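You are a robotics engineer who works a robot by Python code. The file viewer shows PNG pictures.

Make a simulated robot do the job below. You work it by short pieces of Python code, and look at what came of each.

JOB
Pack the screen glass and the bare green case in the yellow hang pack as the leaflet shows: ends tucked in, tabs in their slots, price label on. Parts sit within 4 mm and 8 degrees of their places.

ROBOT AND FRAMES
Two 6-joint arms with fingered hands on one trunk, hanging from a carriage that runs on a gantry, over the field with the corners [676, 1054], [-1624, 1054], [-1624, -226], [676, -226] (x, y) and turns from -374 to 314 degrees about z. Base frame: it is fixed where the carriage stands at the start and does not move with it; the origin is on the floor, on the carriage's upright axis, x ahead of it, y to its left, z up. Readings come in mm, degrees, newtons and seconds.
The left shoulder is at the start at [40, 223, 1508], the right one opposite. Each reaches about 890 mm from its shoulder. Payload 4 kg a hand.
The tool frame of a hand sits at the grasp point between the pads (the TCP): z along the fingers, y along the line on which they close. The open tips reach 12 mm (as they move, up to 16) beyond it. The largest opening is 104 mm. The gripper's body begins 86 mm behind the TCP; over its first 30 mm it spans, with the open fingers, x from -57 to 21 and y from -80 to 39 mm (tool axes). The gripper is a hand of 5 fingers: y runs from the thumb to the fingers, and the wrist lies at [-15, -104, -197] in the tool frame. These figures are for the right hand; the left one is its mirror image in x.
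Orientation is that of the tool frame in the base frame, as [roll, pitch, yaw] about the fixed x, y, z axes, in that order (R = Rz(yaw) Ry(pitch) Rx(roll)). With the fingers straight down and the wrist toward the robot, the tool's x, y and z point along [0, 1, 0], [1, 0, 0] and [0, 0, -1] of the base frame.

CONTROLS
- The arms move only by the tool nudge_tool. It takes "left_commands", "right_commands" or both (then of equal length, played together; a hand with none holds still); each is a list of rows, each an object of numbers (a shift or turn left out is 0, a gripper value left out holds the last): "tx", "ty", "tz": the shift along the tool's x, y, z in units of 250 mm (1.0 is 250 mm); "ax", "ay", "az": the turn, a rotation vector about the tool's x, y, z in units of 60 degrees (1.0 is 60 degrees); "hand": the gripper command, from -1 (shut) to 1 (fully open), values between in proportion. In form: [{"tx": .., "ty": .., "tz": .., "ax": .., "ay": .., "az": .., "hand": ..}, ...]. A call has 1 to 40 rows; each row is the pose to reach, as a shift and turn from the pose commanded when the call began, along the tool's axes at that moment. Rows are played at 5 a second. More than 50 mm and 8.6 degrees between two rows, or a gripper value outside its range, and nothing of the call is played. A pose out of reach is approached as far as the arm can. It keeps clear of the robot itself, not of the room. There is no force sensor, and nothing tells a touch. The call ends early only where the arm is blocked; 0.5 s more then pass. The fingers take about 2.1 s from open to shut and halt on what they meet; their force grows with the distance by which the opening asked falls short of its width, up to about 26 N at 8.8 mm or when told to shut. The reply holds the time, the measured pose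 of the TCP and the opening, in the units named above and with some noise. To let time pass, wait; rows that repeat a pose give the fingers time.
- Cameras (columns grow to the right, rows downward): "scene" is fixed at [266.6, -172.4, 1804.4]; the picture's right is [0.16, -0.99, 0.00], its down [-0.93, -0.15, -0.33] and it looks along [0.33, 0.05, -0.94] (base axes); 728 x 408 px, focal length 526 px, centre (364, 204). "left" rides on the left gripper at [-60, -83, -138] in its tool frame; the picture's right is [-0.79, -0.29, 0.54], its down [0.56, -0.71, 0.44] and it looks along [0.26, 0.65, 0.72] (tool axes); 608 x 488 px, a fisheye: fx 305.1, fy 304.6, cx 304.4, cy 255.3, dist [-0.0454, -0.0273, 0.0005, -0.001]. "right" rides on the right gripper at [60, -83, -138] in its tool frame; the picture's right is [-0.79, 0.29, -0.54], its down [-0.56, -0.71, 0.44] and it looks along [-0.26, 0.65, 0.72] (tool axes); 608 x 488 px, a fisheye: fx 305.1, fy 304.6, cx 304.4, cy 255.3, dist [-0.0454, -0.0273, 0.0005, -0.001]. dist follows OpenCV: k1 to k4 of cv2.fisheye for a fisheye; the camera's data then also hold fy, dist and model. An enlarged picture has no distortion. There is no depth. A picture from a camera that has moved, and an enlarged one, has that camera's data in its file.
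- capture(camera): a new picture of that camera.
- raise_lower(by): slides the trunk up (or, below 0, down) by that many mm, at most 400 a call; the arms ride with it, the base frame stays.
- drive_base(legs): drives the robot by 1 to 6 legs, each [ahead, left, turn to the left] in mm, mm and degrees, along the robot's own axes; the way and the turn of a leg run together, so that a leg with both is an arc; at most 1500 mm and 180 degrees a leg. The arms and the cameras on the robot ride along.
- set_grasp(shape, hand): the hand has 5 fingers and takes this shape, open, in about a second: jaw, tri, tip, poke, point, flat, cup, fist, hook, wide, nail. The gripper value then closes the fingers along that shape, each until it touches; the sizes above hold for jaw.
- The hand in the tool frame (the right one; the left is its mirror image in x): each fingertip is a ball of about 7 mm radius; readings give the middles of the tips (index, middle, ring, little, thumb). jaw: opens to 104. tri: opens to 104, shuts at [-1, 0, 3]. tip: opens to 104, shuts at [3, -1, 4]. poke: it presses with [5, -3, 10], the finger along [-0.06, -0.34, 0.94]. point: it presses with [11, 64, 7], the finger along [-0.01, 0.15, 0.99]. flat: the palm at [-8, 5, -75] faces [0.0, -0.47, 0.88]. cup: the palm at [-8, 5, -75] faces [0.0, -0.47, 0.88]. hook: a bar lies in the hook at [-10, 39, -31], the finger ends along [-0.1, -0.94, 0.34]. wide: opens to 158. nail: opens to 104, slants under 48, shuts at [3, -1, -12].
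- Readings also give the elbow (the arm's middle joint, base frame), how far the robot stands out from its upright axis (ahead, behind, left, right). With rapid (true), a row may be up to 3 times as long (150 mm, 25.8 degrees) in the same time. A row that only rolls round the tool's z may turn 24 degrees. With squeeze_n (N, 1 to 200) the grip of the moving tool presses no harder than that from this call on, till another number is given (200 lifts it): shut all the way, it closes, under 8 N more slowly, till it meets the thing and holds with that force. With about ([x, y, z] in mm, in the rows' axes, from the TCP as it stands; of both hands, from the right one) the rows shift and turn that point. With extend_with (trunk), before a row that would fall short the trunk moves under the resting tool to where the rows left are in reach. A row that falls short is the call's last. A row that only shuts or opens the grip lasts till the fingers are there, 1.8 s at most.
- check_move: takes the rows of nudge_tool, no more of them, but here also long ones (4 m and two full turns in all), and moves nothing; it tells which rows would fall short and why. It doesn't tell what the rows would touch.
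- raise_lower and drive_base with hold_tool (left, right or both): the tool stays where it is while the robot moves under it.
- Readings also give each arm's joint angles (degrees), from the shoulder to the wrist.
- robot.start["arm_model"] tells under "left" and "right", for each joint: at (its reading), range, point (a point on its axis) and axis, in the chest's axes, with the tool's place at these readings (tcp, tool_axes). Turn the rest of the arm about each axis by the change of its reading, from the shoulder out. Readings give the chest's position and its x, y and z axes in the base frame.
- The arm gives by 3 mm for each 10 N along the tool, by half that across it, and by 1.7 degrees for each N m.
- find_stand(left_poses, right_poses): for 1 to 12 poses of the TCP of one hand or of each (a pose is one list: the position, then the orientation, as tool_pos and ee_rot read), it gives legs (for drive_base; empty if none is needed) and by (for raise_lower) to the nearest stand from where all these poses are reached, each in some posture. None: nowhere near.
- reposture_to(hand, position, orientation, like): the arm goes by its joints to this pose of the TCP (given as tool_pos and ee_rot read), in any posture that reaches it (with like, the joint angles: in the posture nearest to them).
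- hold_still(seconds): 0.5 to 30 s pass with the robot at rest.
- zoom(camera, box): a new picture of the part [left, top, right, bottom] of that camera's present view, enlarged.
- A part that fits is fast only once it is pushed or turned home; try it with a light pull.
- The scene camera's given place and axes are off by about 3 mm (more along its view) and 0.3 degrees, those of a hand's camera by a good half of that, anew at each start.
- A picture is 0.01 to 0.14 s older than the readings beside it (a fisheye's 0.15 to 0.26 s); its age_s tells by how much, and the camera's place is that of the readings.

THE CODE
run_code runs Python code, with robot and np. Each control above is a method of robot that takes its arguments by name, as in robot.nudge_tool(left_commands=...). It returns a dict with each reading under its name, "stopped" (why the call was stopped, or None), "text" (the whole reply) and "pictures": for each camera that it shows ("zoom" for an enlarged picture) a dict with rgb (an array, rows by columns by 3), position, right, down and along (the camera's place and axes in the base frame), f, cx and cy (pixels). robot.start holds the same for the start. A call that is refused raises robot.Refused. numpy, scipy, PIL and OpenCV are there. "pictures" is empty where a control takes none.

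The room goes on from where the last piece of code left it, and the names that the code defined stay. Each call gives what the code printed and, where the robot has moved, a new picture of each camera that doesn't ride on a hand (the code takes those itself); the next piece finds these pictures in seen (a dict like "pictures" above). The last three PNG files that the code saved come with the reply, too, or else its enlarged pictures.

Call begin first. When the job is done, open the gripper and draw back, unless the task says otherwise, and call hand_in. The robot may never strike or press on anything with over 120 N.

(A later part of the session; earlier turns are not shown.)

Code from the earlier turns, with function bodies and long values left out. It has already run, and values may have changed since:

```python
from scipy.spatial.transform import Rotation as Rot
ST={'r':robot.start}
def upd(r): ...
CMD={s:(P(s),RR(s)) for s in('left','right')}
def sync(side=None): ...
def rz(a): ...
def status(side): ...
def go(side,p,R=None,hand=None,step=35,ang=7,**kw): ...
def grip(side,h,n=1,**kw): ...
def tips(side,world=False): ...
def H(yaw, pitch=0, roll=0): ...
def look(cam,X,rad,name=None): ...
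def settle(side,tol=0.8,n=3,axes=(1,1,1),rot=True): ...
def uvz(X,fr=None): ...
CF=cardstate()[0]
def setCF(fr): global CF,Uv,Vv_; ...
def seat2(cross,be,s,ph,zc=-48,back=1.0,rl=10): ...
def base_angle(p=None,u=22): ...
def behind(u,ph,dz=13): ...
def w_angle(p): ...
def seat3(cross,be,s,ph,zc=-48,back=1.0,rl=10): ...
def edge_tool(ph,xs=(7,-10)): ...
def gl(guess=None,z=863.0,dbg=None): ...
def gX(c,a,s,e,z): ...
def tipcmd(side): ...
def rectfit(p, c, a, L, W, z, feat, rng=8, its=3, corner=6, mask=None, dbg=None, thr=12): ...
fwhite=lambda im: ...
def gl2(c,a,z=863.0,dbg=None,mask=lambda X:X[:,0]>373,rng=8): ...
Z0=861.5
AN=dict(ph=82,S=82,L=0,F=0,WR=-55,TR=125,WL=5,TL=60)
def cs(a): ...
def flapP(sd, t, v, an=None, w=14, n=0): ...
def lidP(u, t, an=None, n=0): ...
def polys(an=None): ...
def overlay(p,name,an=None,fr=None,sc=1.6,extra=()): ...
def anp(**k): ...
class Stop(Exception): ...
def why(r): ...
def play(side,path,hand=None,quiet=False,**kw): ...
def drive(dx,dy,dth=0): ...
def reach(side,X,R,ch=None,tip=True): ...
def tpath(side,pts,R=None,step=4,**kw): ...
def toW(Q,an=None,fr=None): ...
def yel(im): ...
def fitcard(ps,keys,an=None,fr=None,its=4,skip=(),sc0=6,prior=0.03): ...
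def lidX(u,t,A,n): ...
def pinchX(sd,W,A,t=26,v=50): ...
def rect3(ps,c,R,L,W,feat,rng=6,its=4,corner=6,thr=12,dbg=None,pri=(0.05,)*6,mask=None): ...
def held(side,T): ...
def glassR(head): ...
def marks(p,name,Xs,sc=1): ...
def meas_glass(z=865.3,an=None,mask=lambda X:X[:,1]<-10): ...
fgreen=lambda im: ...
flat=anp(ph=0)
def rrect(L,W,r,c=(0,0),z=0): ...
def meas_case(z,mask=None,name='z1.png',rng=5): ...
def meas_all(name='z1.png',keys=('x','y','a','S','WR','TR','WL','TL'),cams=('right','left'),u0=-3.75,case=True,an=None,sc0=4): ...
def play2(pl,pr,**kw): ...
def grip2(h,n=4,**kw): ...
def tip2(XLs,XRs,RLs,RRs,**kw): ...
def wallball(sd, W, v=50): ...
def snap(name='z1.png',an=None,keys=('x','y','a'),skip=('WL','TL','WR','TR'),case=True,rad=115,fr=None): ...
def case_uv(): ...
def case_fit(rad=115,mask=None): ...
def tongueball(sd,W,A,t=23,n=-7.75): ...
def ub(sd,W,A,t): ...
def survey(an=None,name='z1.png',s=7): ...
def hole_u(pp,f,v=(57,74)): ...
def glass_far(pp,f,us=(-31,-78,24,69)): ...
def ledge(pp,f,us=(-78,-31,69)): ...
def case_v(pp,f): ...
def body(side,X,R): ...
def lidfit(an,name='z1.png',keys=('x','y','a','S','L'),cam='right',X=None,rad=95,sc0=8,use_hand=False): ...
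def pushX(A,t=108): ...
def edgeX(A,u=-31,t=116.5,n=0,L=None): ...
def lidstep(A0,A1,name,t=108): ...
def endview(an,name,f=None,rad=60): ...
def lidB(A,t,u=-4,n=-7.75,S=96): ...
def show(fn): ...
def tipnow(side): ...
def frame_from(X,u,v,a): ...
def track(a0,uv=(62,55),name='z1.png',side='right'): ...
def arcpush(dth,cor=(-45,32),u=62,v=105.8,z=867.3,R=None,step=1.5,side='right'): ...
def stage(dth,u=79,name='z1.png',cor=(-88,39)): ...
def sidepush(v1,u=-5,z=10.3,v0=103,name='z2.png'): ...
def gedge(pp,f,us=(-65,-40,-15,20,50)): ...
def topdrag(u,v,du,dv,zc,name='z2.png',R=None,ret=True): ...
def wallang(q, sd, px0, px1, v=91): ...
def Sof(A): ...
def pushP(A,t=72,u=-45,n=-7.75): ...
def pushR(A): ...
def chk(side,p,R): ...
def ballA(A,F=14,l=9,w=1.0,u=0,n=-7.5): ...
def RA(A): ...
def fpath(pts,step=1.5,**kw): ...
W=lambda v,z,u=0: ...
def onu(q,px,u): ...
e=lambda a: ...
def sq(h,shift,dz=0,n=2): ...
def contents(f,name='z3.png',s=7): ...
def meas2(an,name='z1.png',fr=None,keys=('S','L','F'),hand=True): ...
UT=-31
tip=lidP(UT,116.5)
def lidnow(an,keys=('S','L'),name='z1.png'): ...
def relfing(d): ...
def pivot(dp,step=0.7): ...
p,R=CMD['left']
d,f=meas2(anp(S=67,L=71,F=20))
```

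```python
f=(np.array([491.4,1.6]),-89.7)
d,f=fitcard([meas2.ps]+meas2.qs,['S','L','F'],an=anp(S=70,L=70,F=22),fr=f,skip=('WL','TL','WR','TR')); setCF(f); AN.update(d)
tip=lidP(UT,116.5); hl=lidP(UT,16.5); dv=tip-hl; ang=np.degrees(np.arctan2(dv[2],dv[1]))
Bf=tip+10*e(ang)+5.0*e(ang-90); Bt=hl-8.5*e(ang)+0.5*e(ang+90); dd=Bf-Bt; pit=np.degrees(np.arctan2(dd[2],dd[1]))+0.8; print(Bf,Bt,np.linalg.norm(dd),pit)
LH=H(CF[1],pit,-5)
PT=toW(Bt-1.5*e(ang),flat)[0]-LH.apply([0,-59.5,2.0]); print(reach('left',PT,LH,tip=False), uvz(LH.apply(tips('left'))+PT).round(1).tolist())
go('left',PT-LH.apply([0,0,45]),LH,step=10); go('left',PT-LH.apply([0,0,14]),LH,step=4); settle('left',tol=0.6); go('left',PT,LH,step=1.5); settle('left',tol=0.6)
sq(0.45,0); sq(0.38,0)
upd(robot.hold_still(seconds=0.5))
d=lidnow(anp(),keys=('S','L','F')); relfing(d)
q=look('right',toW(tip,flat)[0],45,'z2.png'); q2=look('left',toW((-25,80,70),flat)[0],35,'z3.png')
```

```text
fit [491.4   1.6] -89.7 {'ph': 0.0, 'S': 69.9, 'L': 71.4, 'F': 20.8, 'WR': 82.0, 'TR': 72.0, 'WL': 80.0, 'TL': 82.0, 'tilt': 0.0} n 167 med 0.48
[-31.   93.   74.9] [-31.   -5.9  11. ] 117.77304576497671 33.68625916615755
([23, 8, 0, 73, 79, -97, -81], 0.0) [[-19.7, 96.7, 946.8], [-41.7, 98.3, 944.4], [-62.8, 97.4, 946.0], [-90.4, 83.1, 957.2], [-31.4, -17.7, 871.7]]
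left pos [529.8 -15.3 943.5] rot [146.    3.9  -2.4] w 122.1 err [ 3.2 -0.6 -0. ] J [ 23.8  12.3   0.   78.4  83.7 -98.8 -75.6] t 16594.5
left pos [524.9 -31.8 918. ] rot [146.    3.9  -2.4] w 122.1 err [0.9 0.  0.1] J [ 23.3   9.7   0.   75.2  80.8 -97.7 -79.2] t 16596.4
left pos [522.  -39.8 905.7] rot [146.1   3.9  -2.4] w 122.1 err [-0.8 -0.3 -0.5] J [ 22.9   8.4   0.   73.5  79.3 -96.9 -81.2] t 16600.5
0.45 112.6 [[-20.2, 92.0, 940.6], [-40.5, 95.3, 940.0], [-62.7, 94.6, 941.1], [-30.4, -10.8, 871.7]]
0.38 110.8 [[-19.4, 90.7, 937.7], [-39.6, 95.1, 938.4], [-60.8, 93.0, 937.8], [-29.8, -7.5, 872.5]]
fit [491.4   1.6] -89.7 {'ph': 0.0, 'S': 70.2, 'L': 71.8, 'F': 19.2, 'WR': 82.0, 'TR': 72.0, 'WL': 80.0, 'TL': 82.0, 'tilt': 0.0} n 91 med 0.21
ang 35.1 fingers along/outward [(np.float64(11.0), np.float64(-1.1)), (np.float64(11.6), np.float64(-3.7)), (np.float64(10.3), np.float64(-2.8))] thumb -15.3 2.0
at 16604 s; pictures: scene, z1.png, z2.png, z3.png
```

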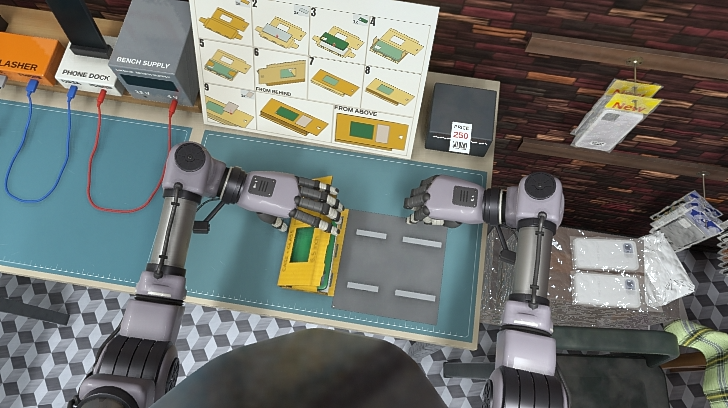

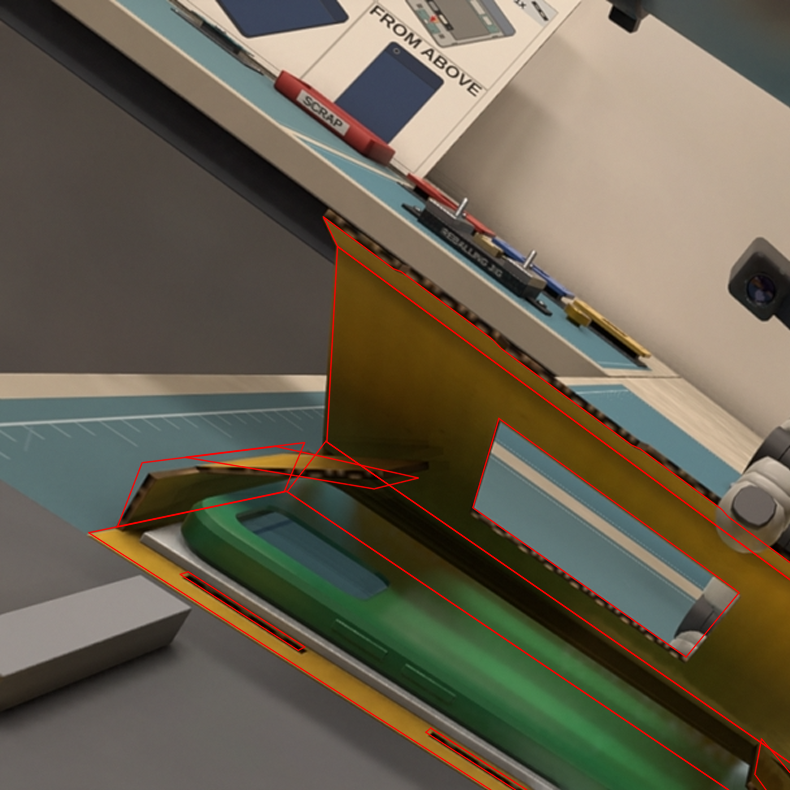

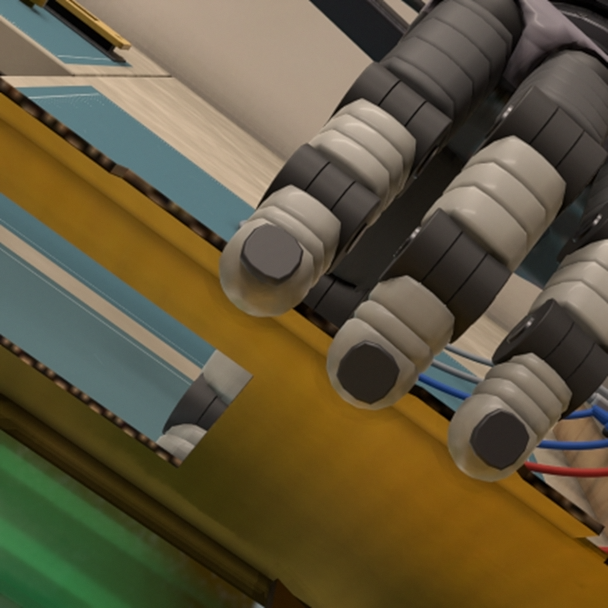

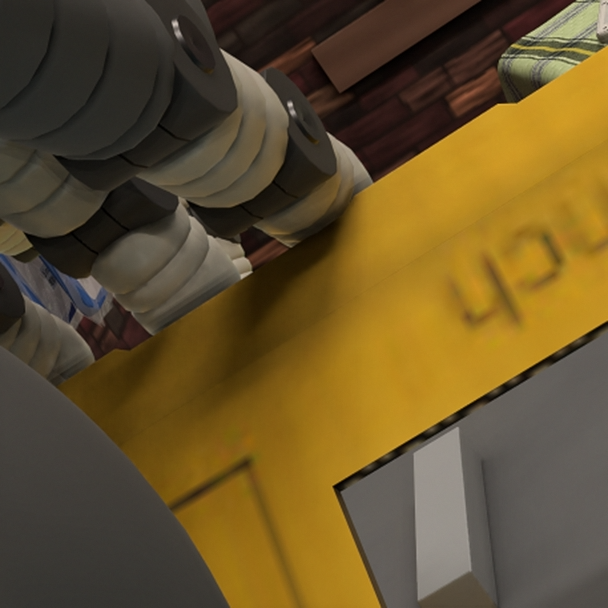

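```python
pivot(-1.0)
sq(0.32,0); sq(0.26,-1.0); sq(0.20,-1.5)
upd(robot.hold_still(seconds=0.5))
q=look('right',toW((0,70,55),flat)[0],85,'z2.png'); q2=look('left',toW((20,50,45),flat)[0],85,'z3.png')
d,f=snap('z1.png',keys=('x','y','a','S','L','F'),an=anp(F=35),case=False,rad=120)
```

```text
0.32 93.7 [[-22.1, 81.1, 925.3], [-42.3, 85.8, 929.0], [-62.4, 82.2, 929.9], [-32.2, -0.7, 875.8]]
0.26 99.8 [[-22.6, 88.8, 930.8], [-42.7, 90.7, 930.3], [-63.4, 90.7, 932.2], [-32.7, -6.9, 871.6]]
0.2 95.9 [[-21.8, 83.2, 926.6], [-41.3, 84.9, 927.5], [-61.7, 82.1, 928.1], [-31.4, -0.8, 873.6]]
fit [491.8  -0. ] -90.51 {'ph': 0.0, 'S': 76.3, 'L': 73.1, 'F': 25.8, 'WR': 82.0, 'TR': 72.0, 'WL': 80.0, 'TL': 82.0, 'tilt': 0.0} n 61 med 0.24
at 16608 s; pictures: scene, z2.png, z3.png, z1.png
```

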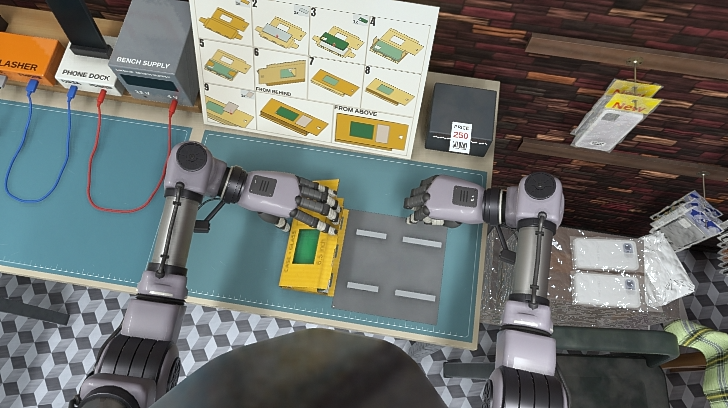

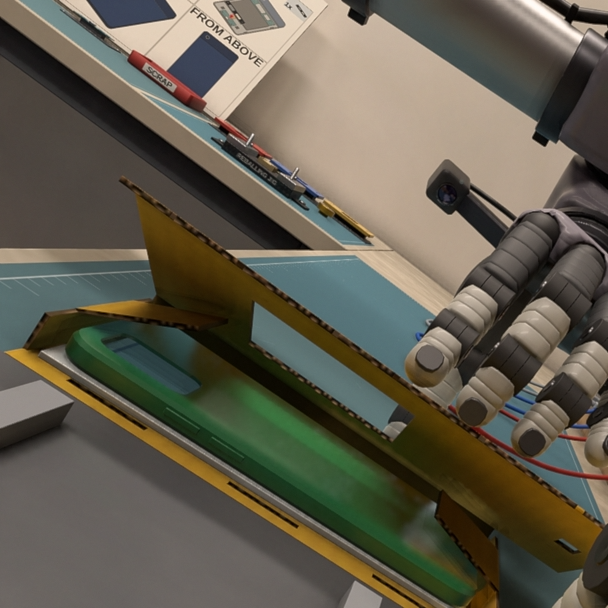

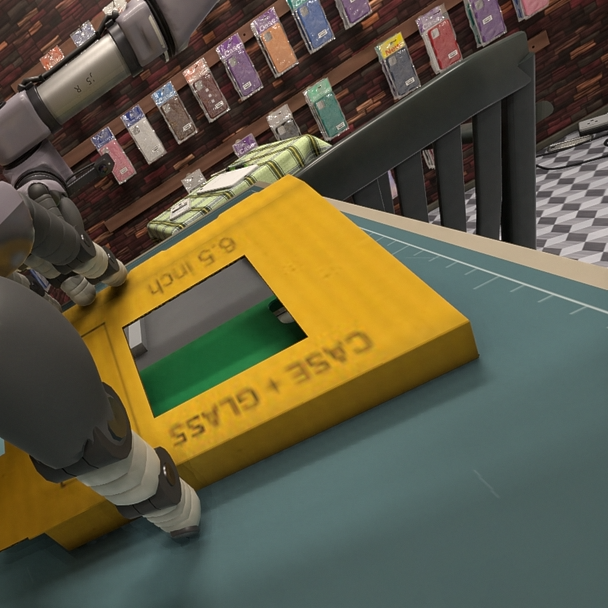

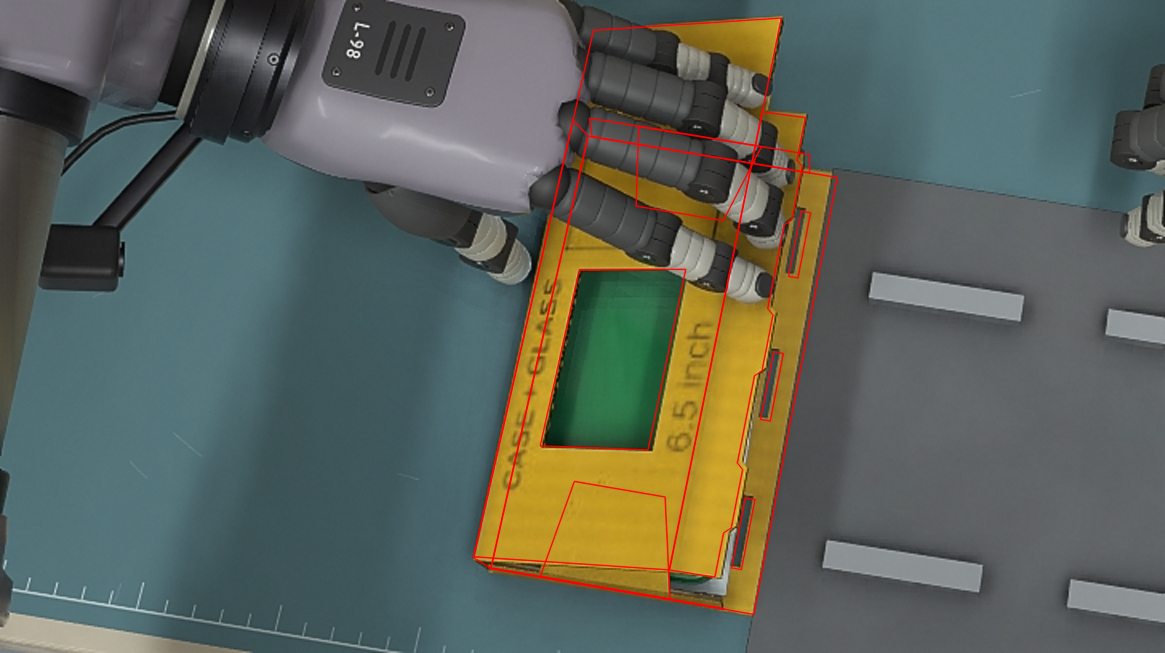

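```python
p,R=CMD['left']; go('left',p-R.apply([0,0,25]),R,step=1.5); go('left',p-R.apply([0,0,60]),R,step=6)
go('left',CMD['left'][0]+[0,110,35],H(-90,30),step=12)
def dist(): t=tips('left'); return [round(t[i][1]-t[4][1],1) for i in range(3)]
for sn in (20,200):
    grip('left',0.5,4,squeeze_n=sn)
    for h in (0.38,0.32,0.26,0.20,0.14,0.08):
        grip('left',h,1); a=(ST['r']['left_grip_width'],dist()); upd(robot.hold_still(seconds=0.6)); print(sn,h,a,ST['r']['left_grip_width'],dist())
d,f=meas2(anp(S=69,L=71,F=22),fr=(np.array([491.8,1.0]),-90.)); pp=contents(f)
```

```text
left pos [526.2 -24.5 924.5] rot [147.1   4.1  -2.5] w 97.2 err [ 1.3  0.1 -0.4] J [ 23.3  10.4   0.   76.6  80.6 -98.2 -77.8] t 16611.7
left pos [529.7  -5.7 953.6] rot [147.1   4.1  -2.5] w 97.2 err [ 1.9  0.1 -0.7] J [ 23.8  13.5   0.   80.4  84.3 -99.4 -73.6] t 16613.2
left pos [527.9 105.  988.6] rot [149.8  -0.2   0.1] w 97.2 err [ 0.1  0.8 -0.7] J [ 23.1  29.    0.   82.4  96.4 -98.4 -75.8] t 16615.8
20 0.38 (107.3, [np.float64(124.4), np.float64(125.7), np.float64(125.1)]) 107.2 [np.float64(122.7), np.float64(122.8), np.float64(123.4)]
20 0.32 (98.9, [np.float64(115.9), np.float64(116.8), np.float64(116.6)]) 96.7 [np.float64(117.5), np.float64(118.1), np.float64(118.2)]
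20 0.26 (95.5, [np.float64(114.7), np.float64(114.9), np.float64(114.7)]) 95.2 [np.float64(114.6), np.float64(114.8), np.float64(114.6)]
20 0.2 (97.1, [np.float64(109.5), np.float64(110.4), np.float64(110.6)]) 96.2 [np.float64(107.5), np.float64(107.8), np.float64(109.6)]
20 0.14 (89.5, [np.float64(104.4), np.float64(105.8), np.float64(106.2)]) 89.4 [np.float64(106.1), np.float64(105.8), np.float64(106.2)]
20 0.08 (86.3, [np.float64(99.2), np.float64(100.1), np.float64(99.1)]) 86.4 [np.float64(99.2), np.float64(100.1), np.float64(99.1)]
200 0.38 (110.6, [np.float64(121.9), np.float64(124.4), np.float64(124.6)]) 109.8 [np.float64(121.9), np.float64(124.4), np.float64(124.6)]
200 0.32 (98.6, [np.float64(110.1), np.float64(109.7), np.float64(110.9)]) 105.3 [np.float64(118.5), np.float64(118.9), np.float64(119.3)]
200 0.26 (97.1, [np.float64(113.4), np.float64(113.6), np.float64(113.3)]) 96.2 [np.float64(114.5), np.float64(114.9), np.float64(114.6)]
200 0.2 (91.5, [np.float64(108.6), np.float64(109.9), np.float64(110.2)]) 91.2 [np.float64(108.6), np.float64(109.9), np.float64(110.2)]
200 0.14 (87.8, [np.float64(104.2), np.float64(104.7), np.float64(103.6)]) 87.8 [np.float64(104.2), np.float64(104.1), np.float64(105.1)]
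200 0.08 (84.6, [np.float64(98.7), np.float64(99.5), np.float64(99.6)]) 84.8 [np.float64(99.6), np.float64(100.4), np.float64(100.5)]
fit [490.9   1.8] -89.76 {'ph': 0.0, 'S': 69.0, 'L': 71.0, 'F': 22.0, 'WR': 82.0, 'TR': 72.0, 'WL': 80.0, 'TL': 82.0, 'tilt': 0.0} n 18 med 0.08
fit [490.9   1.8] -89.76 {'ph': 0.0, 'S': 71.2, 'L': 69.1, 'F': 28.9, 'WR': 82.0, 'TR': 72.0, 'WL': 80.0, 'TL': 82.0, 'tilt': 0.0} n 73 med 0.16
hole_u 31.625 ledge [np.float64(85.5), np.float64(86.9), np.float64(89.9)]
at 16635 s; pictures: scene, z1.png, z2.png, z3.png
```

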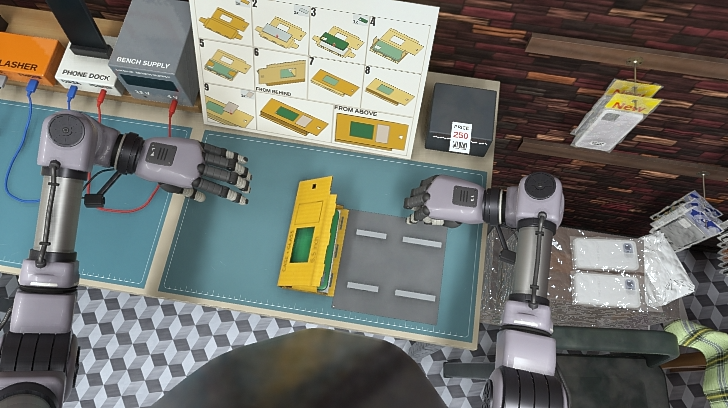

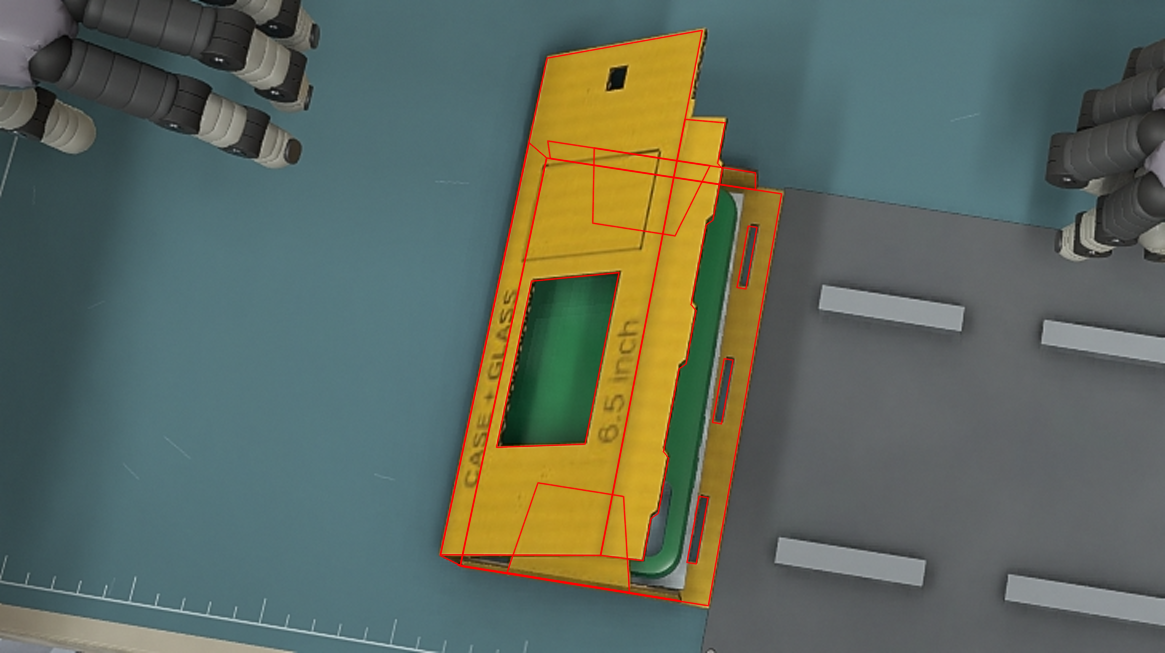

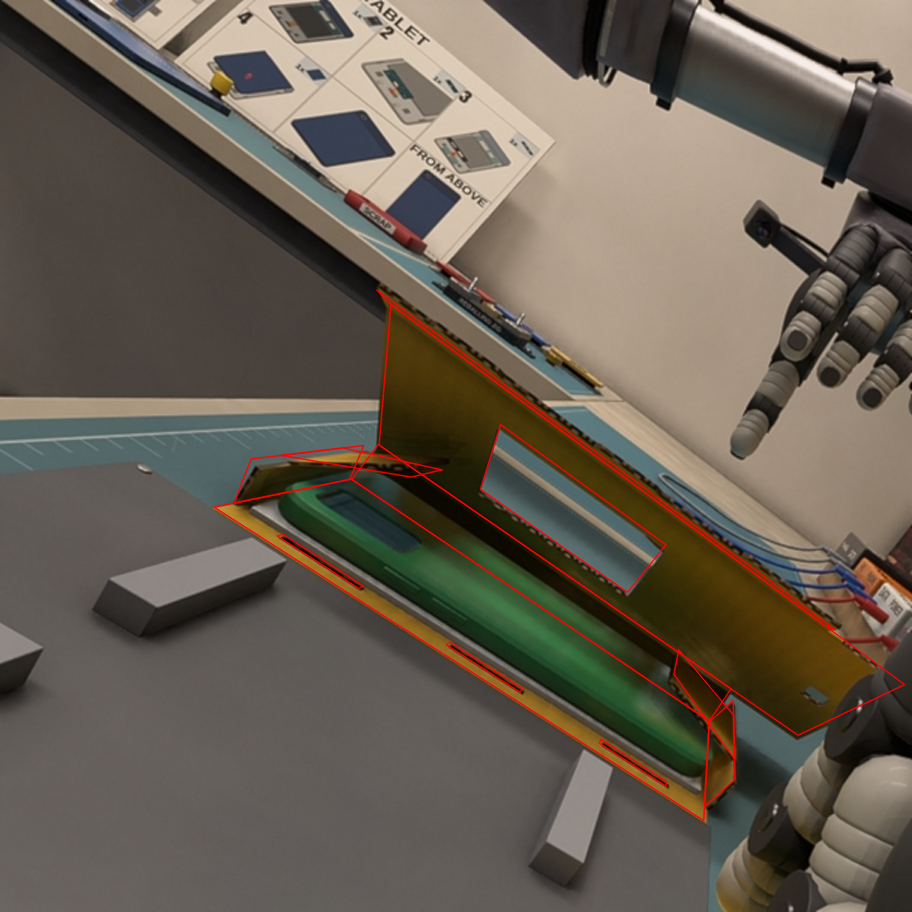

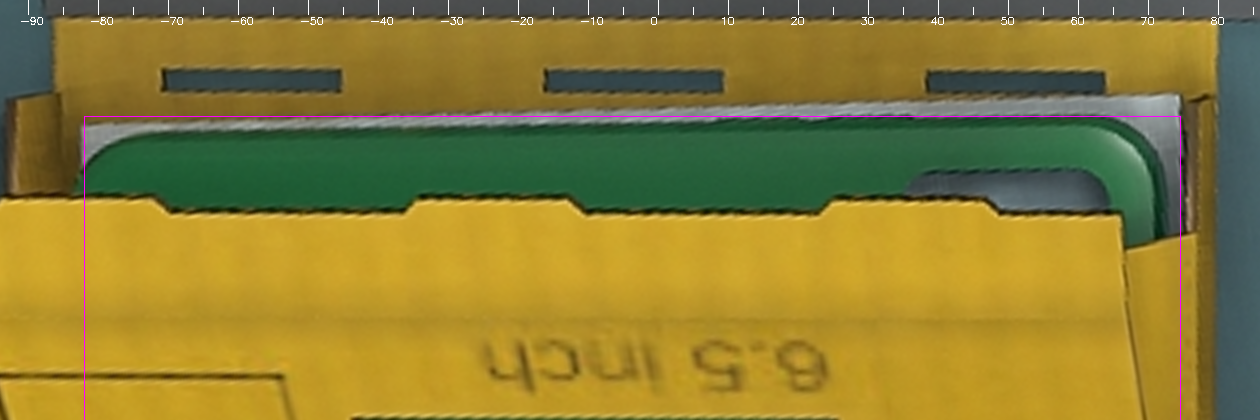

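```python
setCF((np.array([491.0,1.5]),-89.8))
grip('left',0.45,3,squeeze_n=20); grip('left',0.23,2); upd(robot.hold_still(seconds=1)); print(dist(),tips('left').round(1).tolist())
F0=(np.array(CF[0]),CF[1]); F1=F0
FB=np.array([0,55.8,4.0]); UT=12
def RA(A): return H(-90,np.interp(A,[140,172],[14,0]),-4)
def ballA(A,F=21,l=13.5,w=1.0,u=12,n=-8):
    S=min(92,71+(A-140)*0.53)
    return toW(lidP(u,101+l,anp(S=S,L=A-S,F=F),n),flat)[0]
LH=RA(180)
print(chk('left',W(108,7,12)-LH.apply(FB),LH)[:60], uvz(ballA(180)))
fpath([(ballA(140)+[0,10,40],RA(140))],step=12); fpath([(ballA(140,n=-15),RA(140))],step=4); settle('left')
fpath([(ballA(A),RA(A)) for A in (140,144,148,152,156,160,164,168,172,176)],step=1.8); upd(robot.hold_still(seconds=0.5))
print(uvz(tips('left',True)).round(1).tolist())
q=look('right',toW((0,98,20),flat)[0],60,'z2.png'); q2=look('left',toW((10,50,20),flat)[0],80,'z3.png')
d,f=snap('z1.png',keys=('x','y','a','S','L'),an=anp(S=90,L=86,F=23),case=False,rad=120)
```

```text
[np.float64(110.9), np.float64(111.8), np.float64(111.4)] [[-11.3, 55.3, 3.7], [9.7, 56.2, 3.8], [30.9, 55.8, 0.4], [54.4, 51.8, -17.8], [-0.4, -55.6, 1.7]]
every row is in reach
left fingertips at the last pose, as n [ 12.  107.5 880.6]
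left pos [479.1  -8.3 974.1] rot [165.8   3.6  -0.9] w 94.8 err [-0.4  1.7  0.4] J [  16.1    7.4    0.   106.    64.2 -109.3  -59.5] t 16641.7
left pos [478.5 -18.6 938.9] rot [165.7   3.6  -0.8] w 94.8 err [-1.  -0.9 -1.5] J [  14.7    4.9    0.   101.4   60.  -106.9  -65.1] t 16643.7
left pos [480.8 -48.9 892.7] rot [-179.8    4.1    0.1] w 94.8 err [1.1 0.4 1.1] J [  16.   -10.3    0.    94.2   28.8 -108.8  -74.6] t 16652.7
[[22.0, 105.5, 889.6], [1.1, 106.5, 888.0], [-20.3, 106.1, 890.0], [-45.0, 102.2, 906.5], [10.8, -5.3, 891.2]]
fit [491.5  -0.9] -90.36 {'ph': 0.0, 'S': 82.7, 'L': 91.7, 'F': 23.0, 'WR': 82.0, 'TR': 72.0, 'WL': 80.0, 'TL': 82.0, 'tilt': 0.0} n 57 med 0.18
at 16653 s; pictures: scene, z2.png, z3.png, z1.png
```

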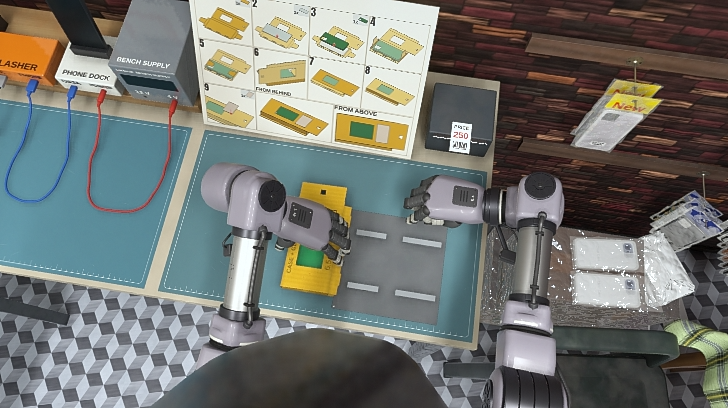

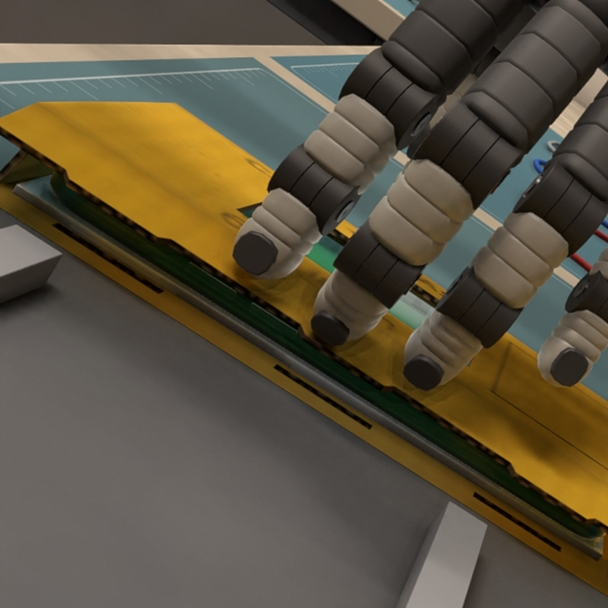

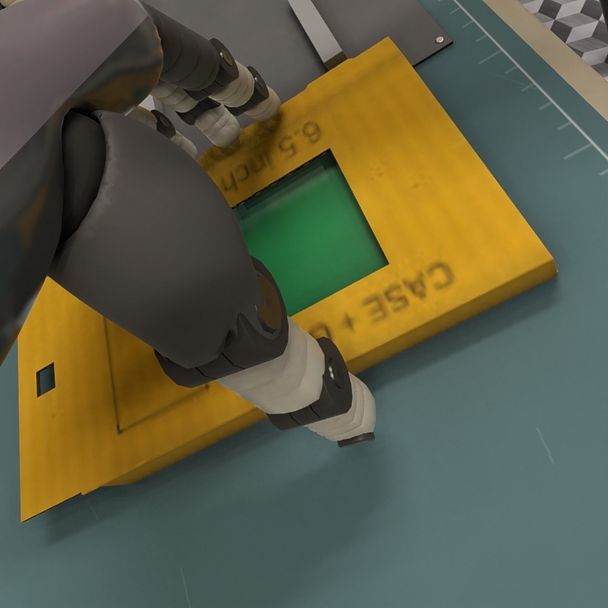

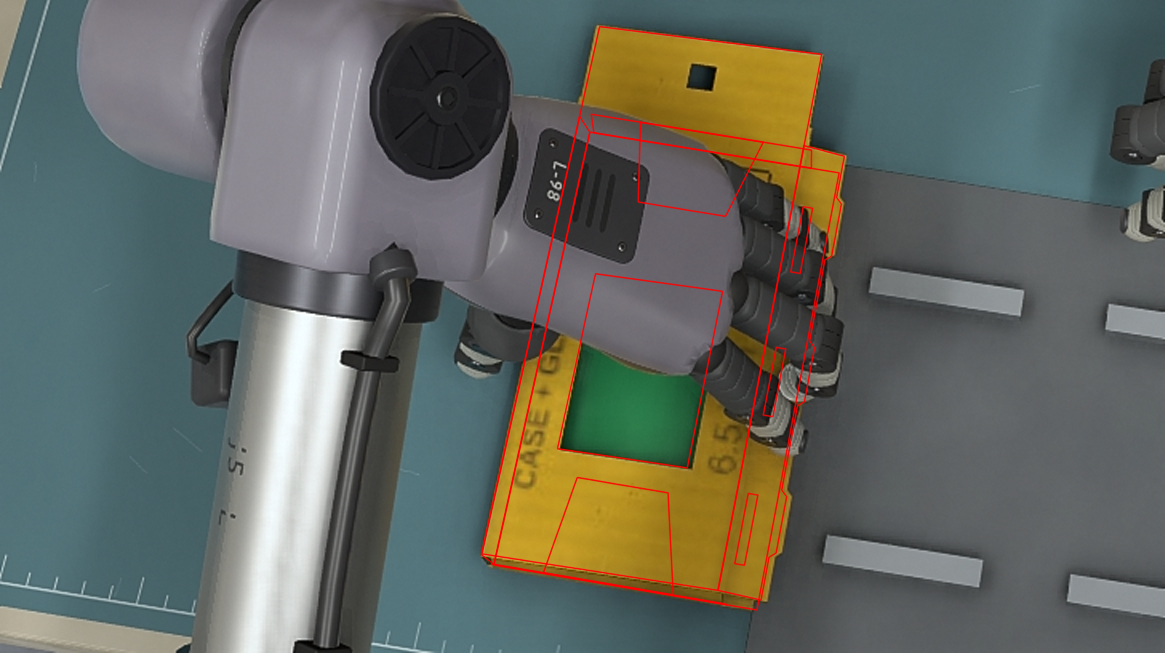

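```python
fpath([W(108.5,20,12),W(109,14,12),W(109,7.2,12)],step=0.9); upd(robot.hold_still(seconds=0.5))
print(uvz(tips('left',True)).round(1).tolist())
q=look('right',toW((10,100,8),flat)[0],45,'z1.png'); qa=look('right',toW((70,98,8),flat)[0],28,'z2.png'); q2=look('left',toW((10,50,12),flat)[0],80,'z3.png')
```

```text
left pos [481.3 -51.3 875.8] rot [179.7   3.9  -0.2] w 95.1 err [1.6 0.4 3.1] J [  15.5  -10.     0.    91.8   29.1 -106.2  -76.1] t 16658.1
[[23.1, 108.9, 872.8], [1.0, 109.2, 871.2], [-20.5, 108.7, 873.5], [-45.2, 104.8, 890.0], [10.2, -2.8, 873.7]]
at 16659 s; pictures: scene, z1.png, z2.png, z3.png
```

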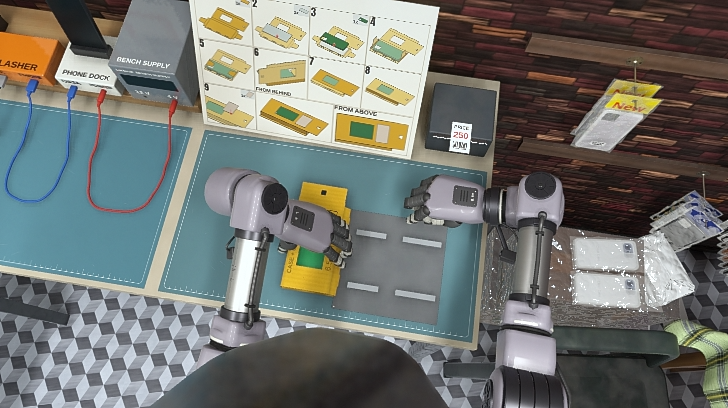

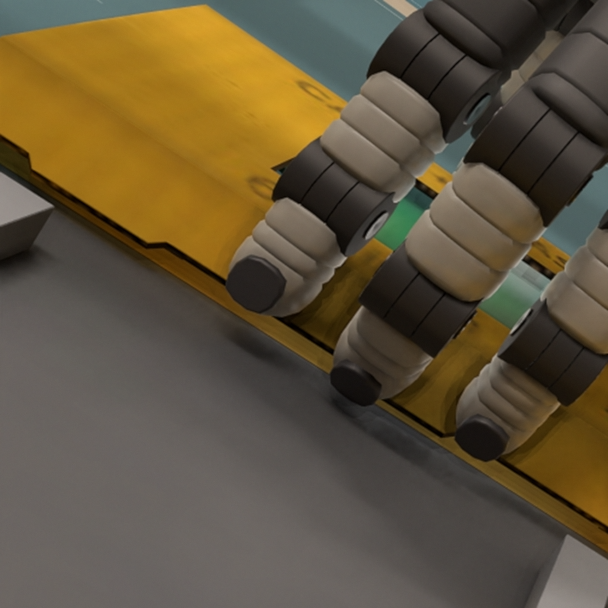

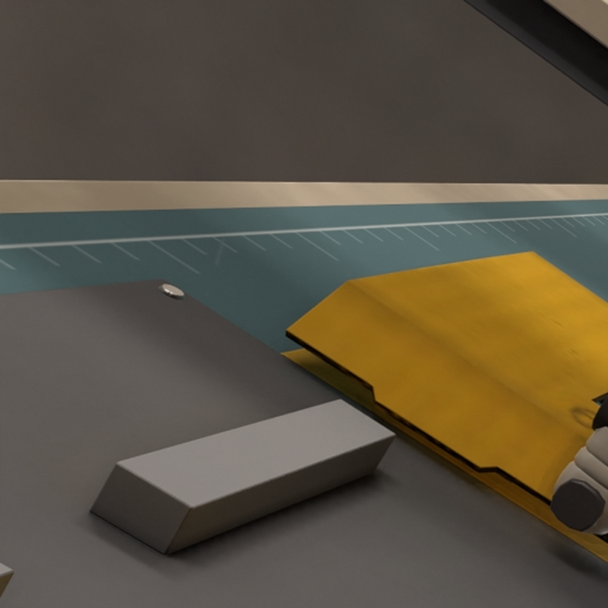

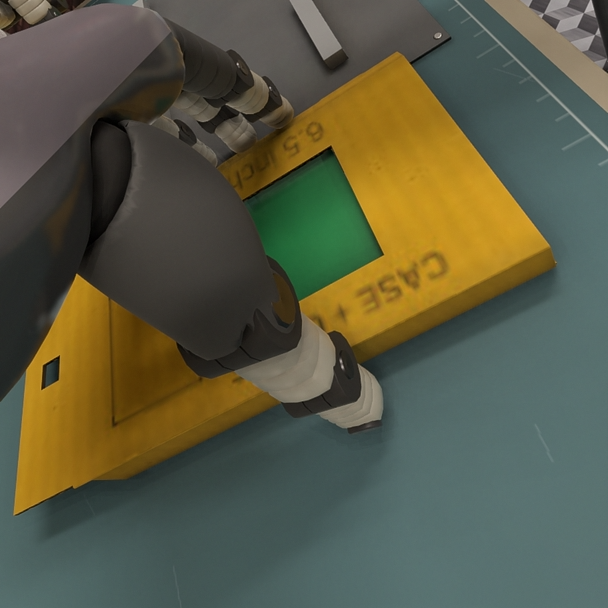

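```python
sq(0.15,-2.0,dz=-1.2); upd(robot.hold_still(seconds=0.8)); print(dist(),uvz(tips('left',True)).round(1).tolist()); status('left')
q=look('right',toW((10,100,8),flat)[0],45,'z1.png'); qa=look('right',toW((70,98,8),flat)[0],28,'z2.png'); q2=look('left',toW((10,50,12),flat)[0],80,'z3.png')
```

```text
0.15 95.3 [[22.1, 106.8, 874.9], [0.9, 107.9, 872.8], [-19.5, 105.1, 875.9], [10.3, -0.1, 874.4]]
[np.float64(107.0), np.float64(108.0), np.float64(105.1)] [[22.2, 106.6, 874.9], [1.0, 107.8, 872.8], [-19.4, 105.0, 875.9], [-43.5, 101.1, 889.2], [10.2, -0.3, 874.4]]
left pos [480.8 -50.  877.4] rot [179.7   3.9  -0.2] w 95.4 err [ 1.1 -0.3  3.5] J [  15.4   -9.8    0.    92.    29.3 -106.3  -76.1] t 16660.2
at 16660 s; pictures: scene, z1.png, z2.png, z3.png
```

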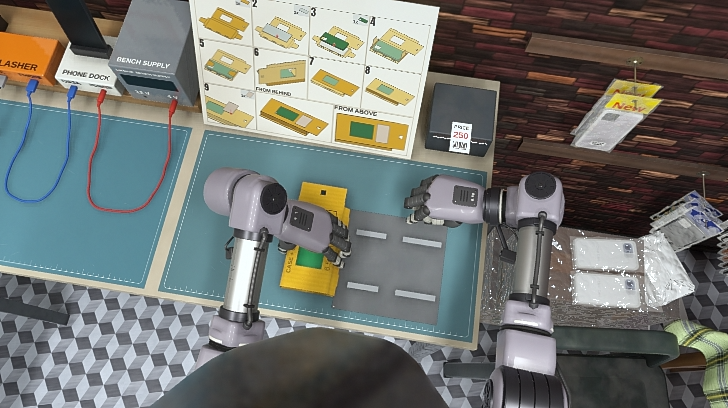

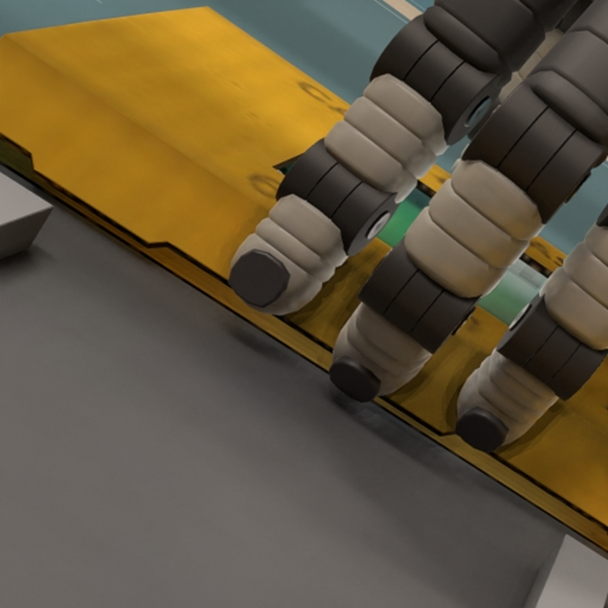

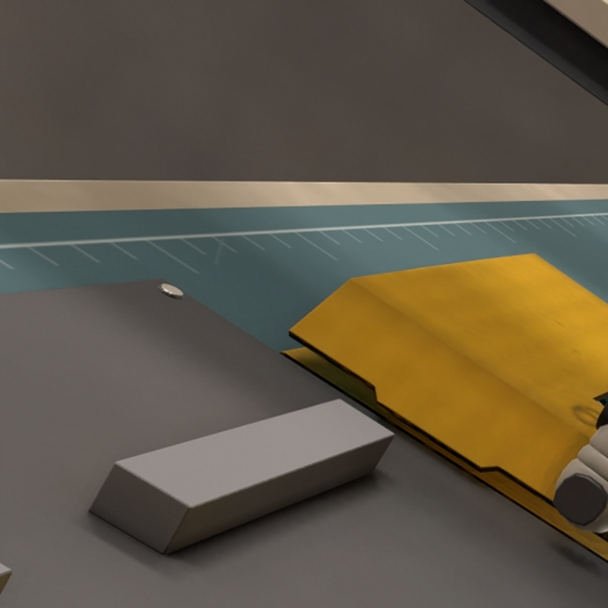

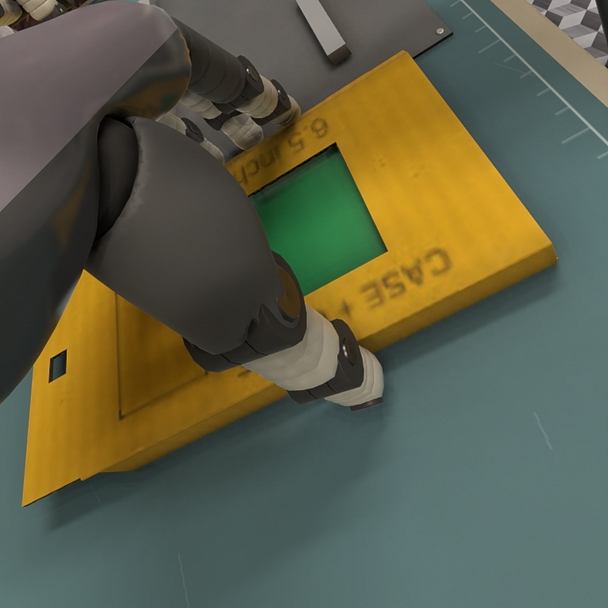

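```python
p,R=CMD['left']; go('left',p+[0,-1.0,-4.8],R,step=0.6); upd(robot.hold_still(seconds=0.5)); print(dist(),uvz(tips('left',True)).round(1).tolist()); status('left')
q=look('right',toW((10,100,8),flat)[0],45,'z1.png'); qa=look('right',toW((70,98,8),flat)[0],28,'z2.png'); q2=look('left',toW((10,50,12),flat)[0],80,'z3.png')
```

```text
left pos [481.3 -51.  874.3] rot [179.6   3.8  -0.2] w 94.4 err [ 1.6 -0.3  5.2] J [  15.5   -9.9    0.    91.4   29.2 -105.7  -76.4] t 16662.0
[np.float64(107.2), np.float64(107.7), np.float64(106.2)] [[22.0, 106.7, 871.5], [0.1, 107.4, 870.0], [-19.9, 106.0, 872.9], [-44.0, 102.0, 886.3], [9.5, -0.4, 871.1]]
left pos [481.3 -51.  874.2] rot [179.6   3.7  -0.2] w 94.4 err [ 1.6 -0.3  5.1] J [  15.4   -9.8    0.    91.4   29.3 -105.7  -76.5] t 16662.5
at 16663 s; pictures: scene, z1.png, z2.png, z3.png
```

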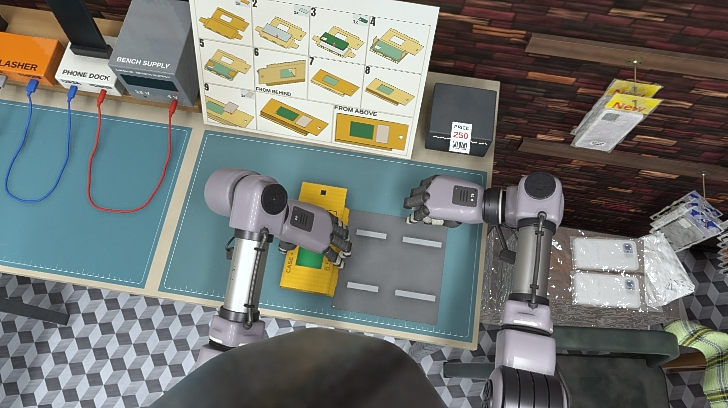

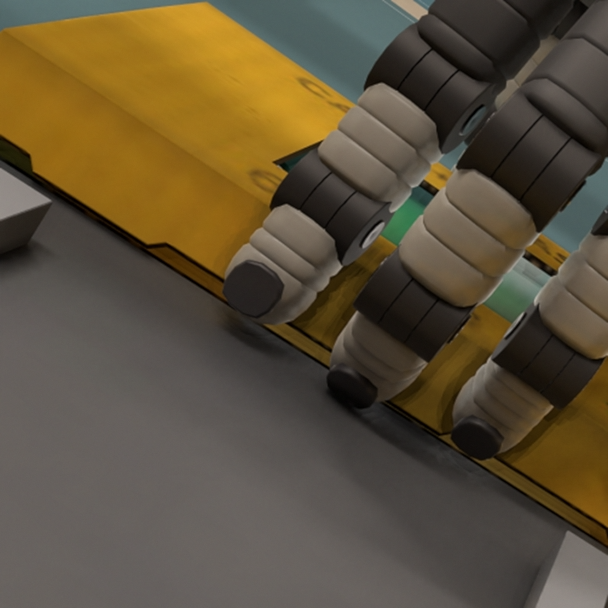

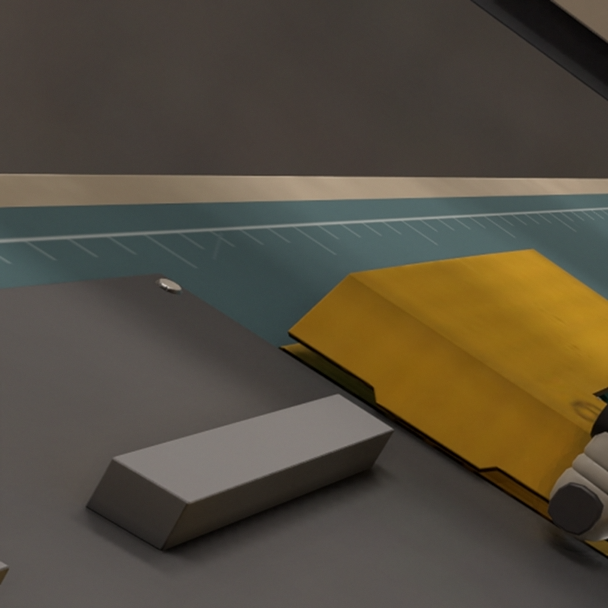

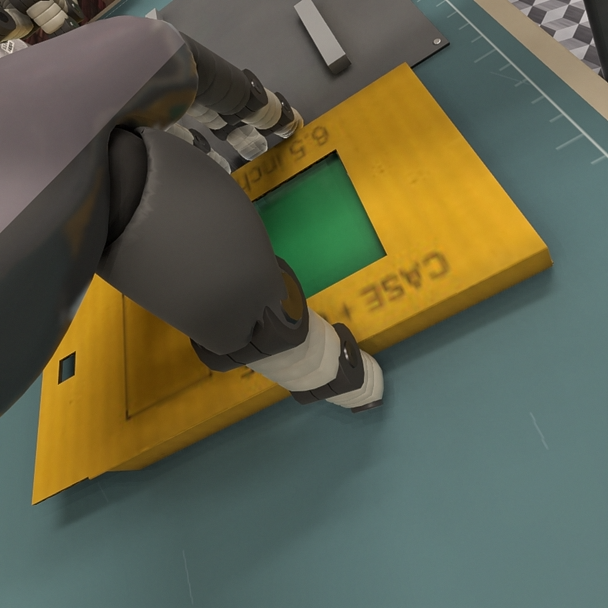

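```python
p,R=CMD['left']; go('left',p+[0,0,4.5],R,step=0.8); go('left',p+[0,-3.0,4.5],R,step=0.6); go('left',p+[0,-3.2,1.0],R,step=0.6)
upd(robot.hold_still(seconds=0.5)); print(dist(),uvz(tips('left',True)).round(1).tolist())
q=look('right',toW((10,100,8),flat)[0],45,'z1.png'); qa=look('right',toW((70,98,8),flat)[0],28,'z2.png'); qb=look('right',toW((-70,98,8),flat)[0],28,'z3.png')
```

```text
left pos [481.  -49.9 875.8] rot [179.9   4.1   0.1] w 95.3 err [1.3 0.8 2.2] J [  15.6   -9.9    0.    91.5   28.9 -106.1  -76.1] t 16663.9
left pos [481.  -51.5 876.5] rot [180.    4.1   0.1] w 95.5 err [1.3 2.2 2.9] J [  15.5  -10.3    0.    91.7   28.5 -106.2  -76.1] t 16665.4
left pos [481.7 -51.2 874.6] rot [179.6   3.8  -0.1] w 93.9 err [2.  2.7 4.5] J [  15.5  -10.1    0.    91.4   29.  -105.8  -76.4] t 16666.9
[np.float64(104.3), np.float64(104.2), np.float64(101.8)] [[19.4, 105.6, 870.6], [-0.3, 105.6, 870.0], [-20.8, 103.3, 872.4], [-43.4, 98.3, 884.9], [9.9, 1.4, 871.1]]
at 16667 s; pictures: scene, z1.png, z2.png, z3.png
```

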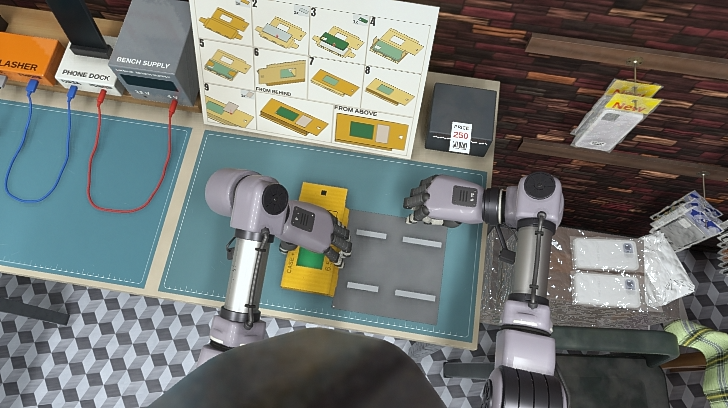

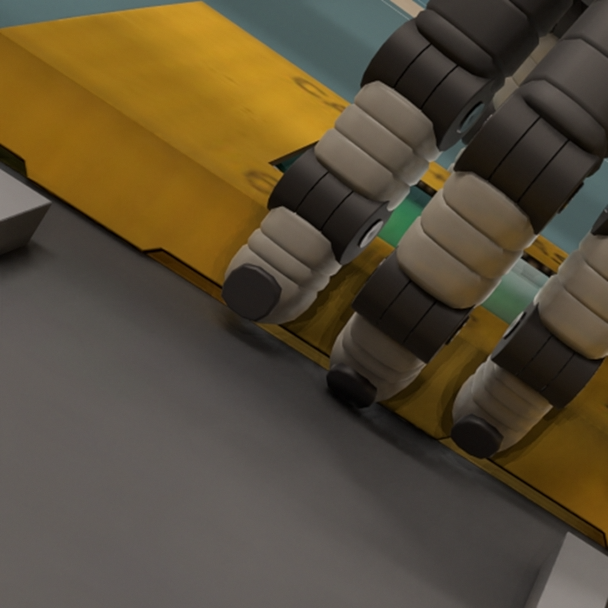

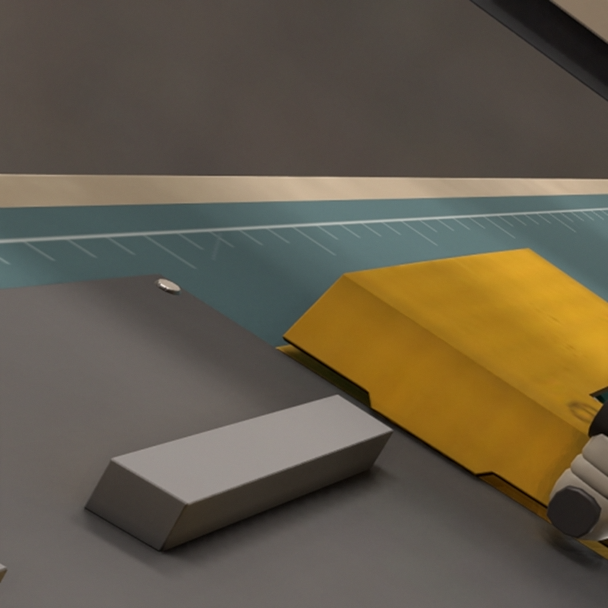

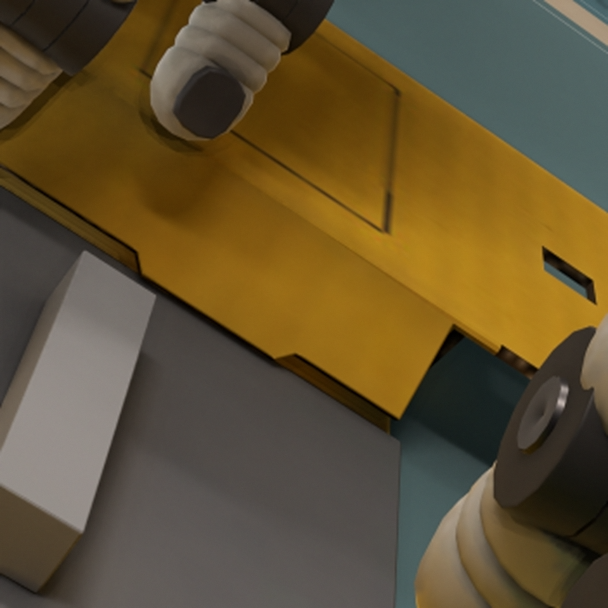

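```python
sq(0.07,-2.5,dz=-1.8); upd(robot.hold_still(seconds=0.8)); print(dist(),uvz(tips('left',True)).round(1).tolist()); status('left')
q=look('right',toW((10,100,8),flat)[0],45,'z1.png'); qa=look('right',toW((70,98,8),flat)[0],28,'z2.png'); qb=look('right',toW((-70,98,8),flat)[0],28,'z3.png')
```

```text
0.07 93.9 [[19.9, 104.5, 870.4], [0.7, 106.1, 870.3], [-20.1, 103.6, 872.8], [9.7, 1.1, 870.4]]
[np.float64(103.4), np.float64(105.0), np.float64(103.7)] [[19.9, 104.5, 870.4], [0.7, 106.1, 870.3], [-20.7, 104.9, 871.8], [-43.9, 98.4, 885.0], [9.7, 1.1, 870.4]]
left pos [481.2 -50.1 874.4] rot [179.7   4.    0. ] w 93.9 err [1.3 1.3 2.5] J [  15.5   -9.8    0.    91.5   29.3 -105.9  -76.2] t 16669.0
at 16669 s; pictures: scene, z1.png, z2.png, z3.png
```

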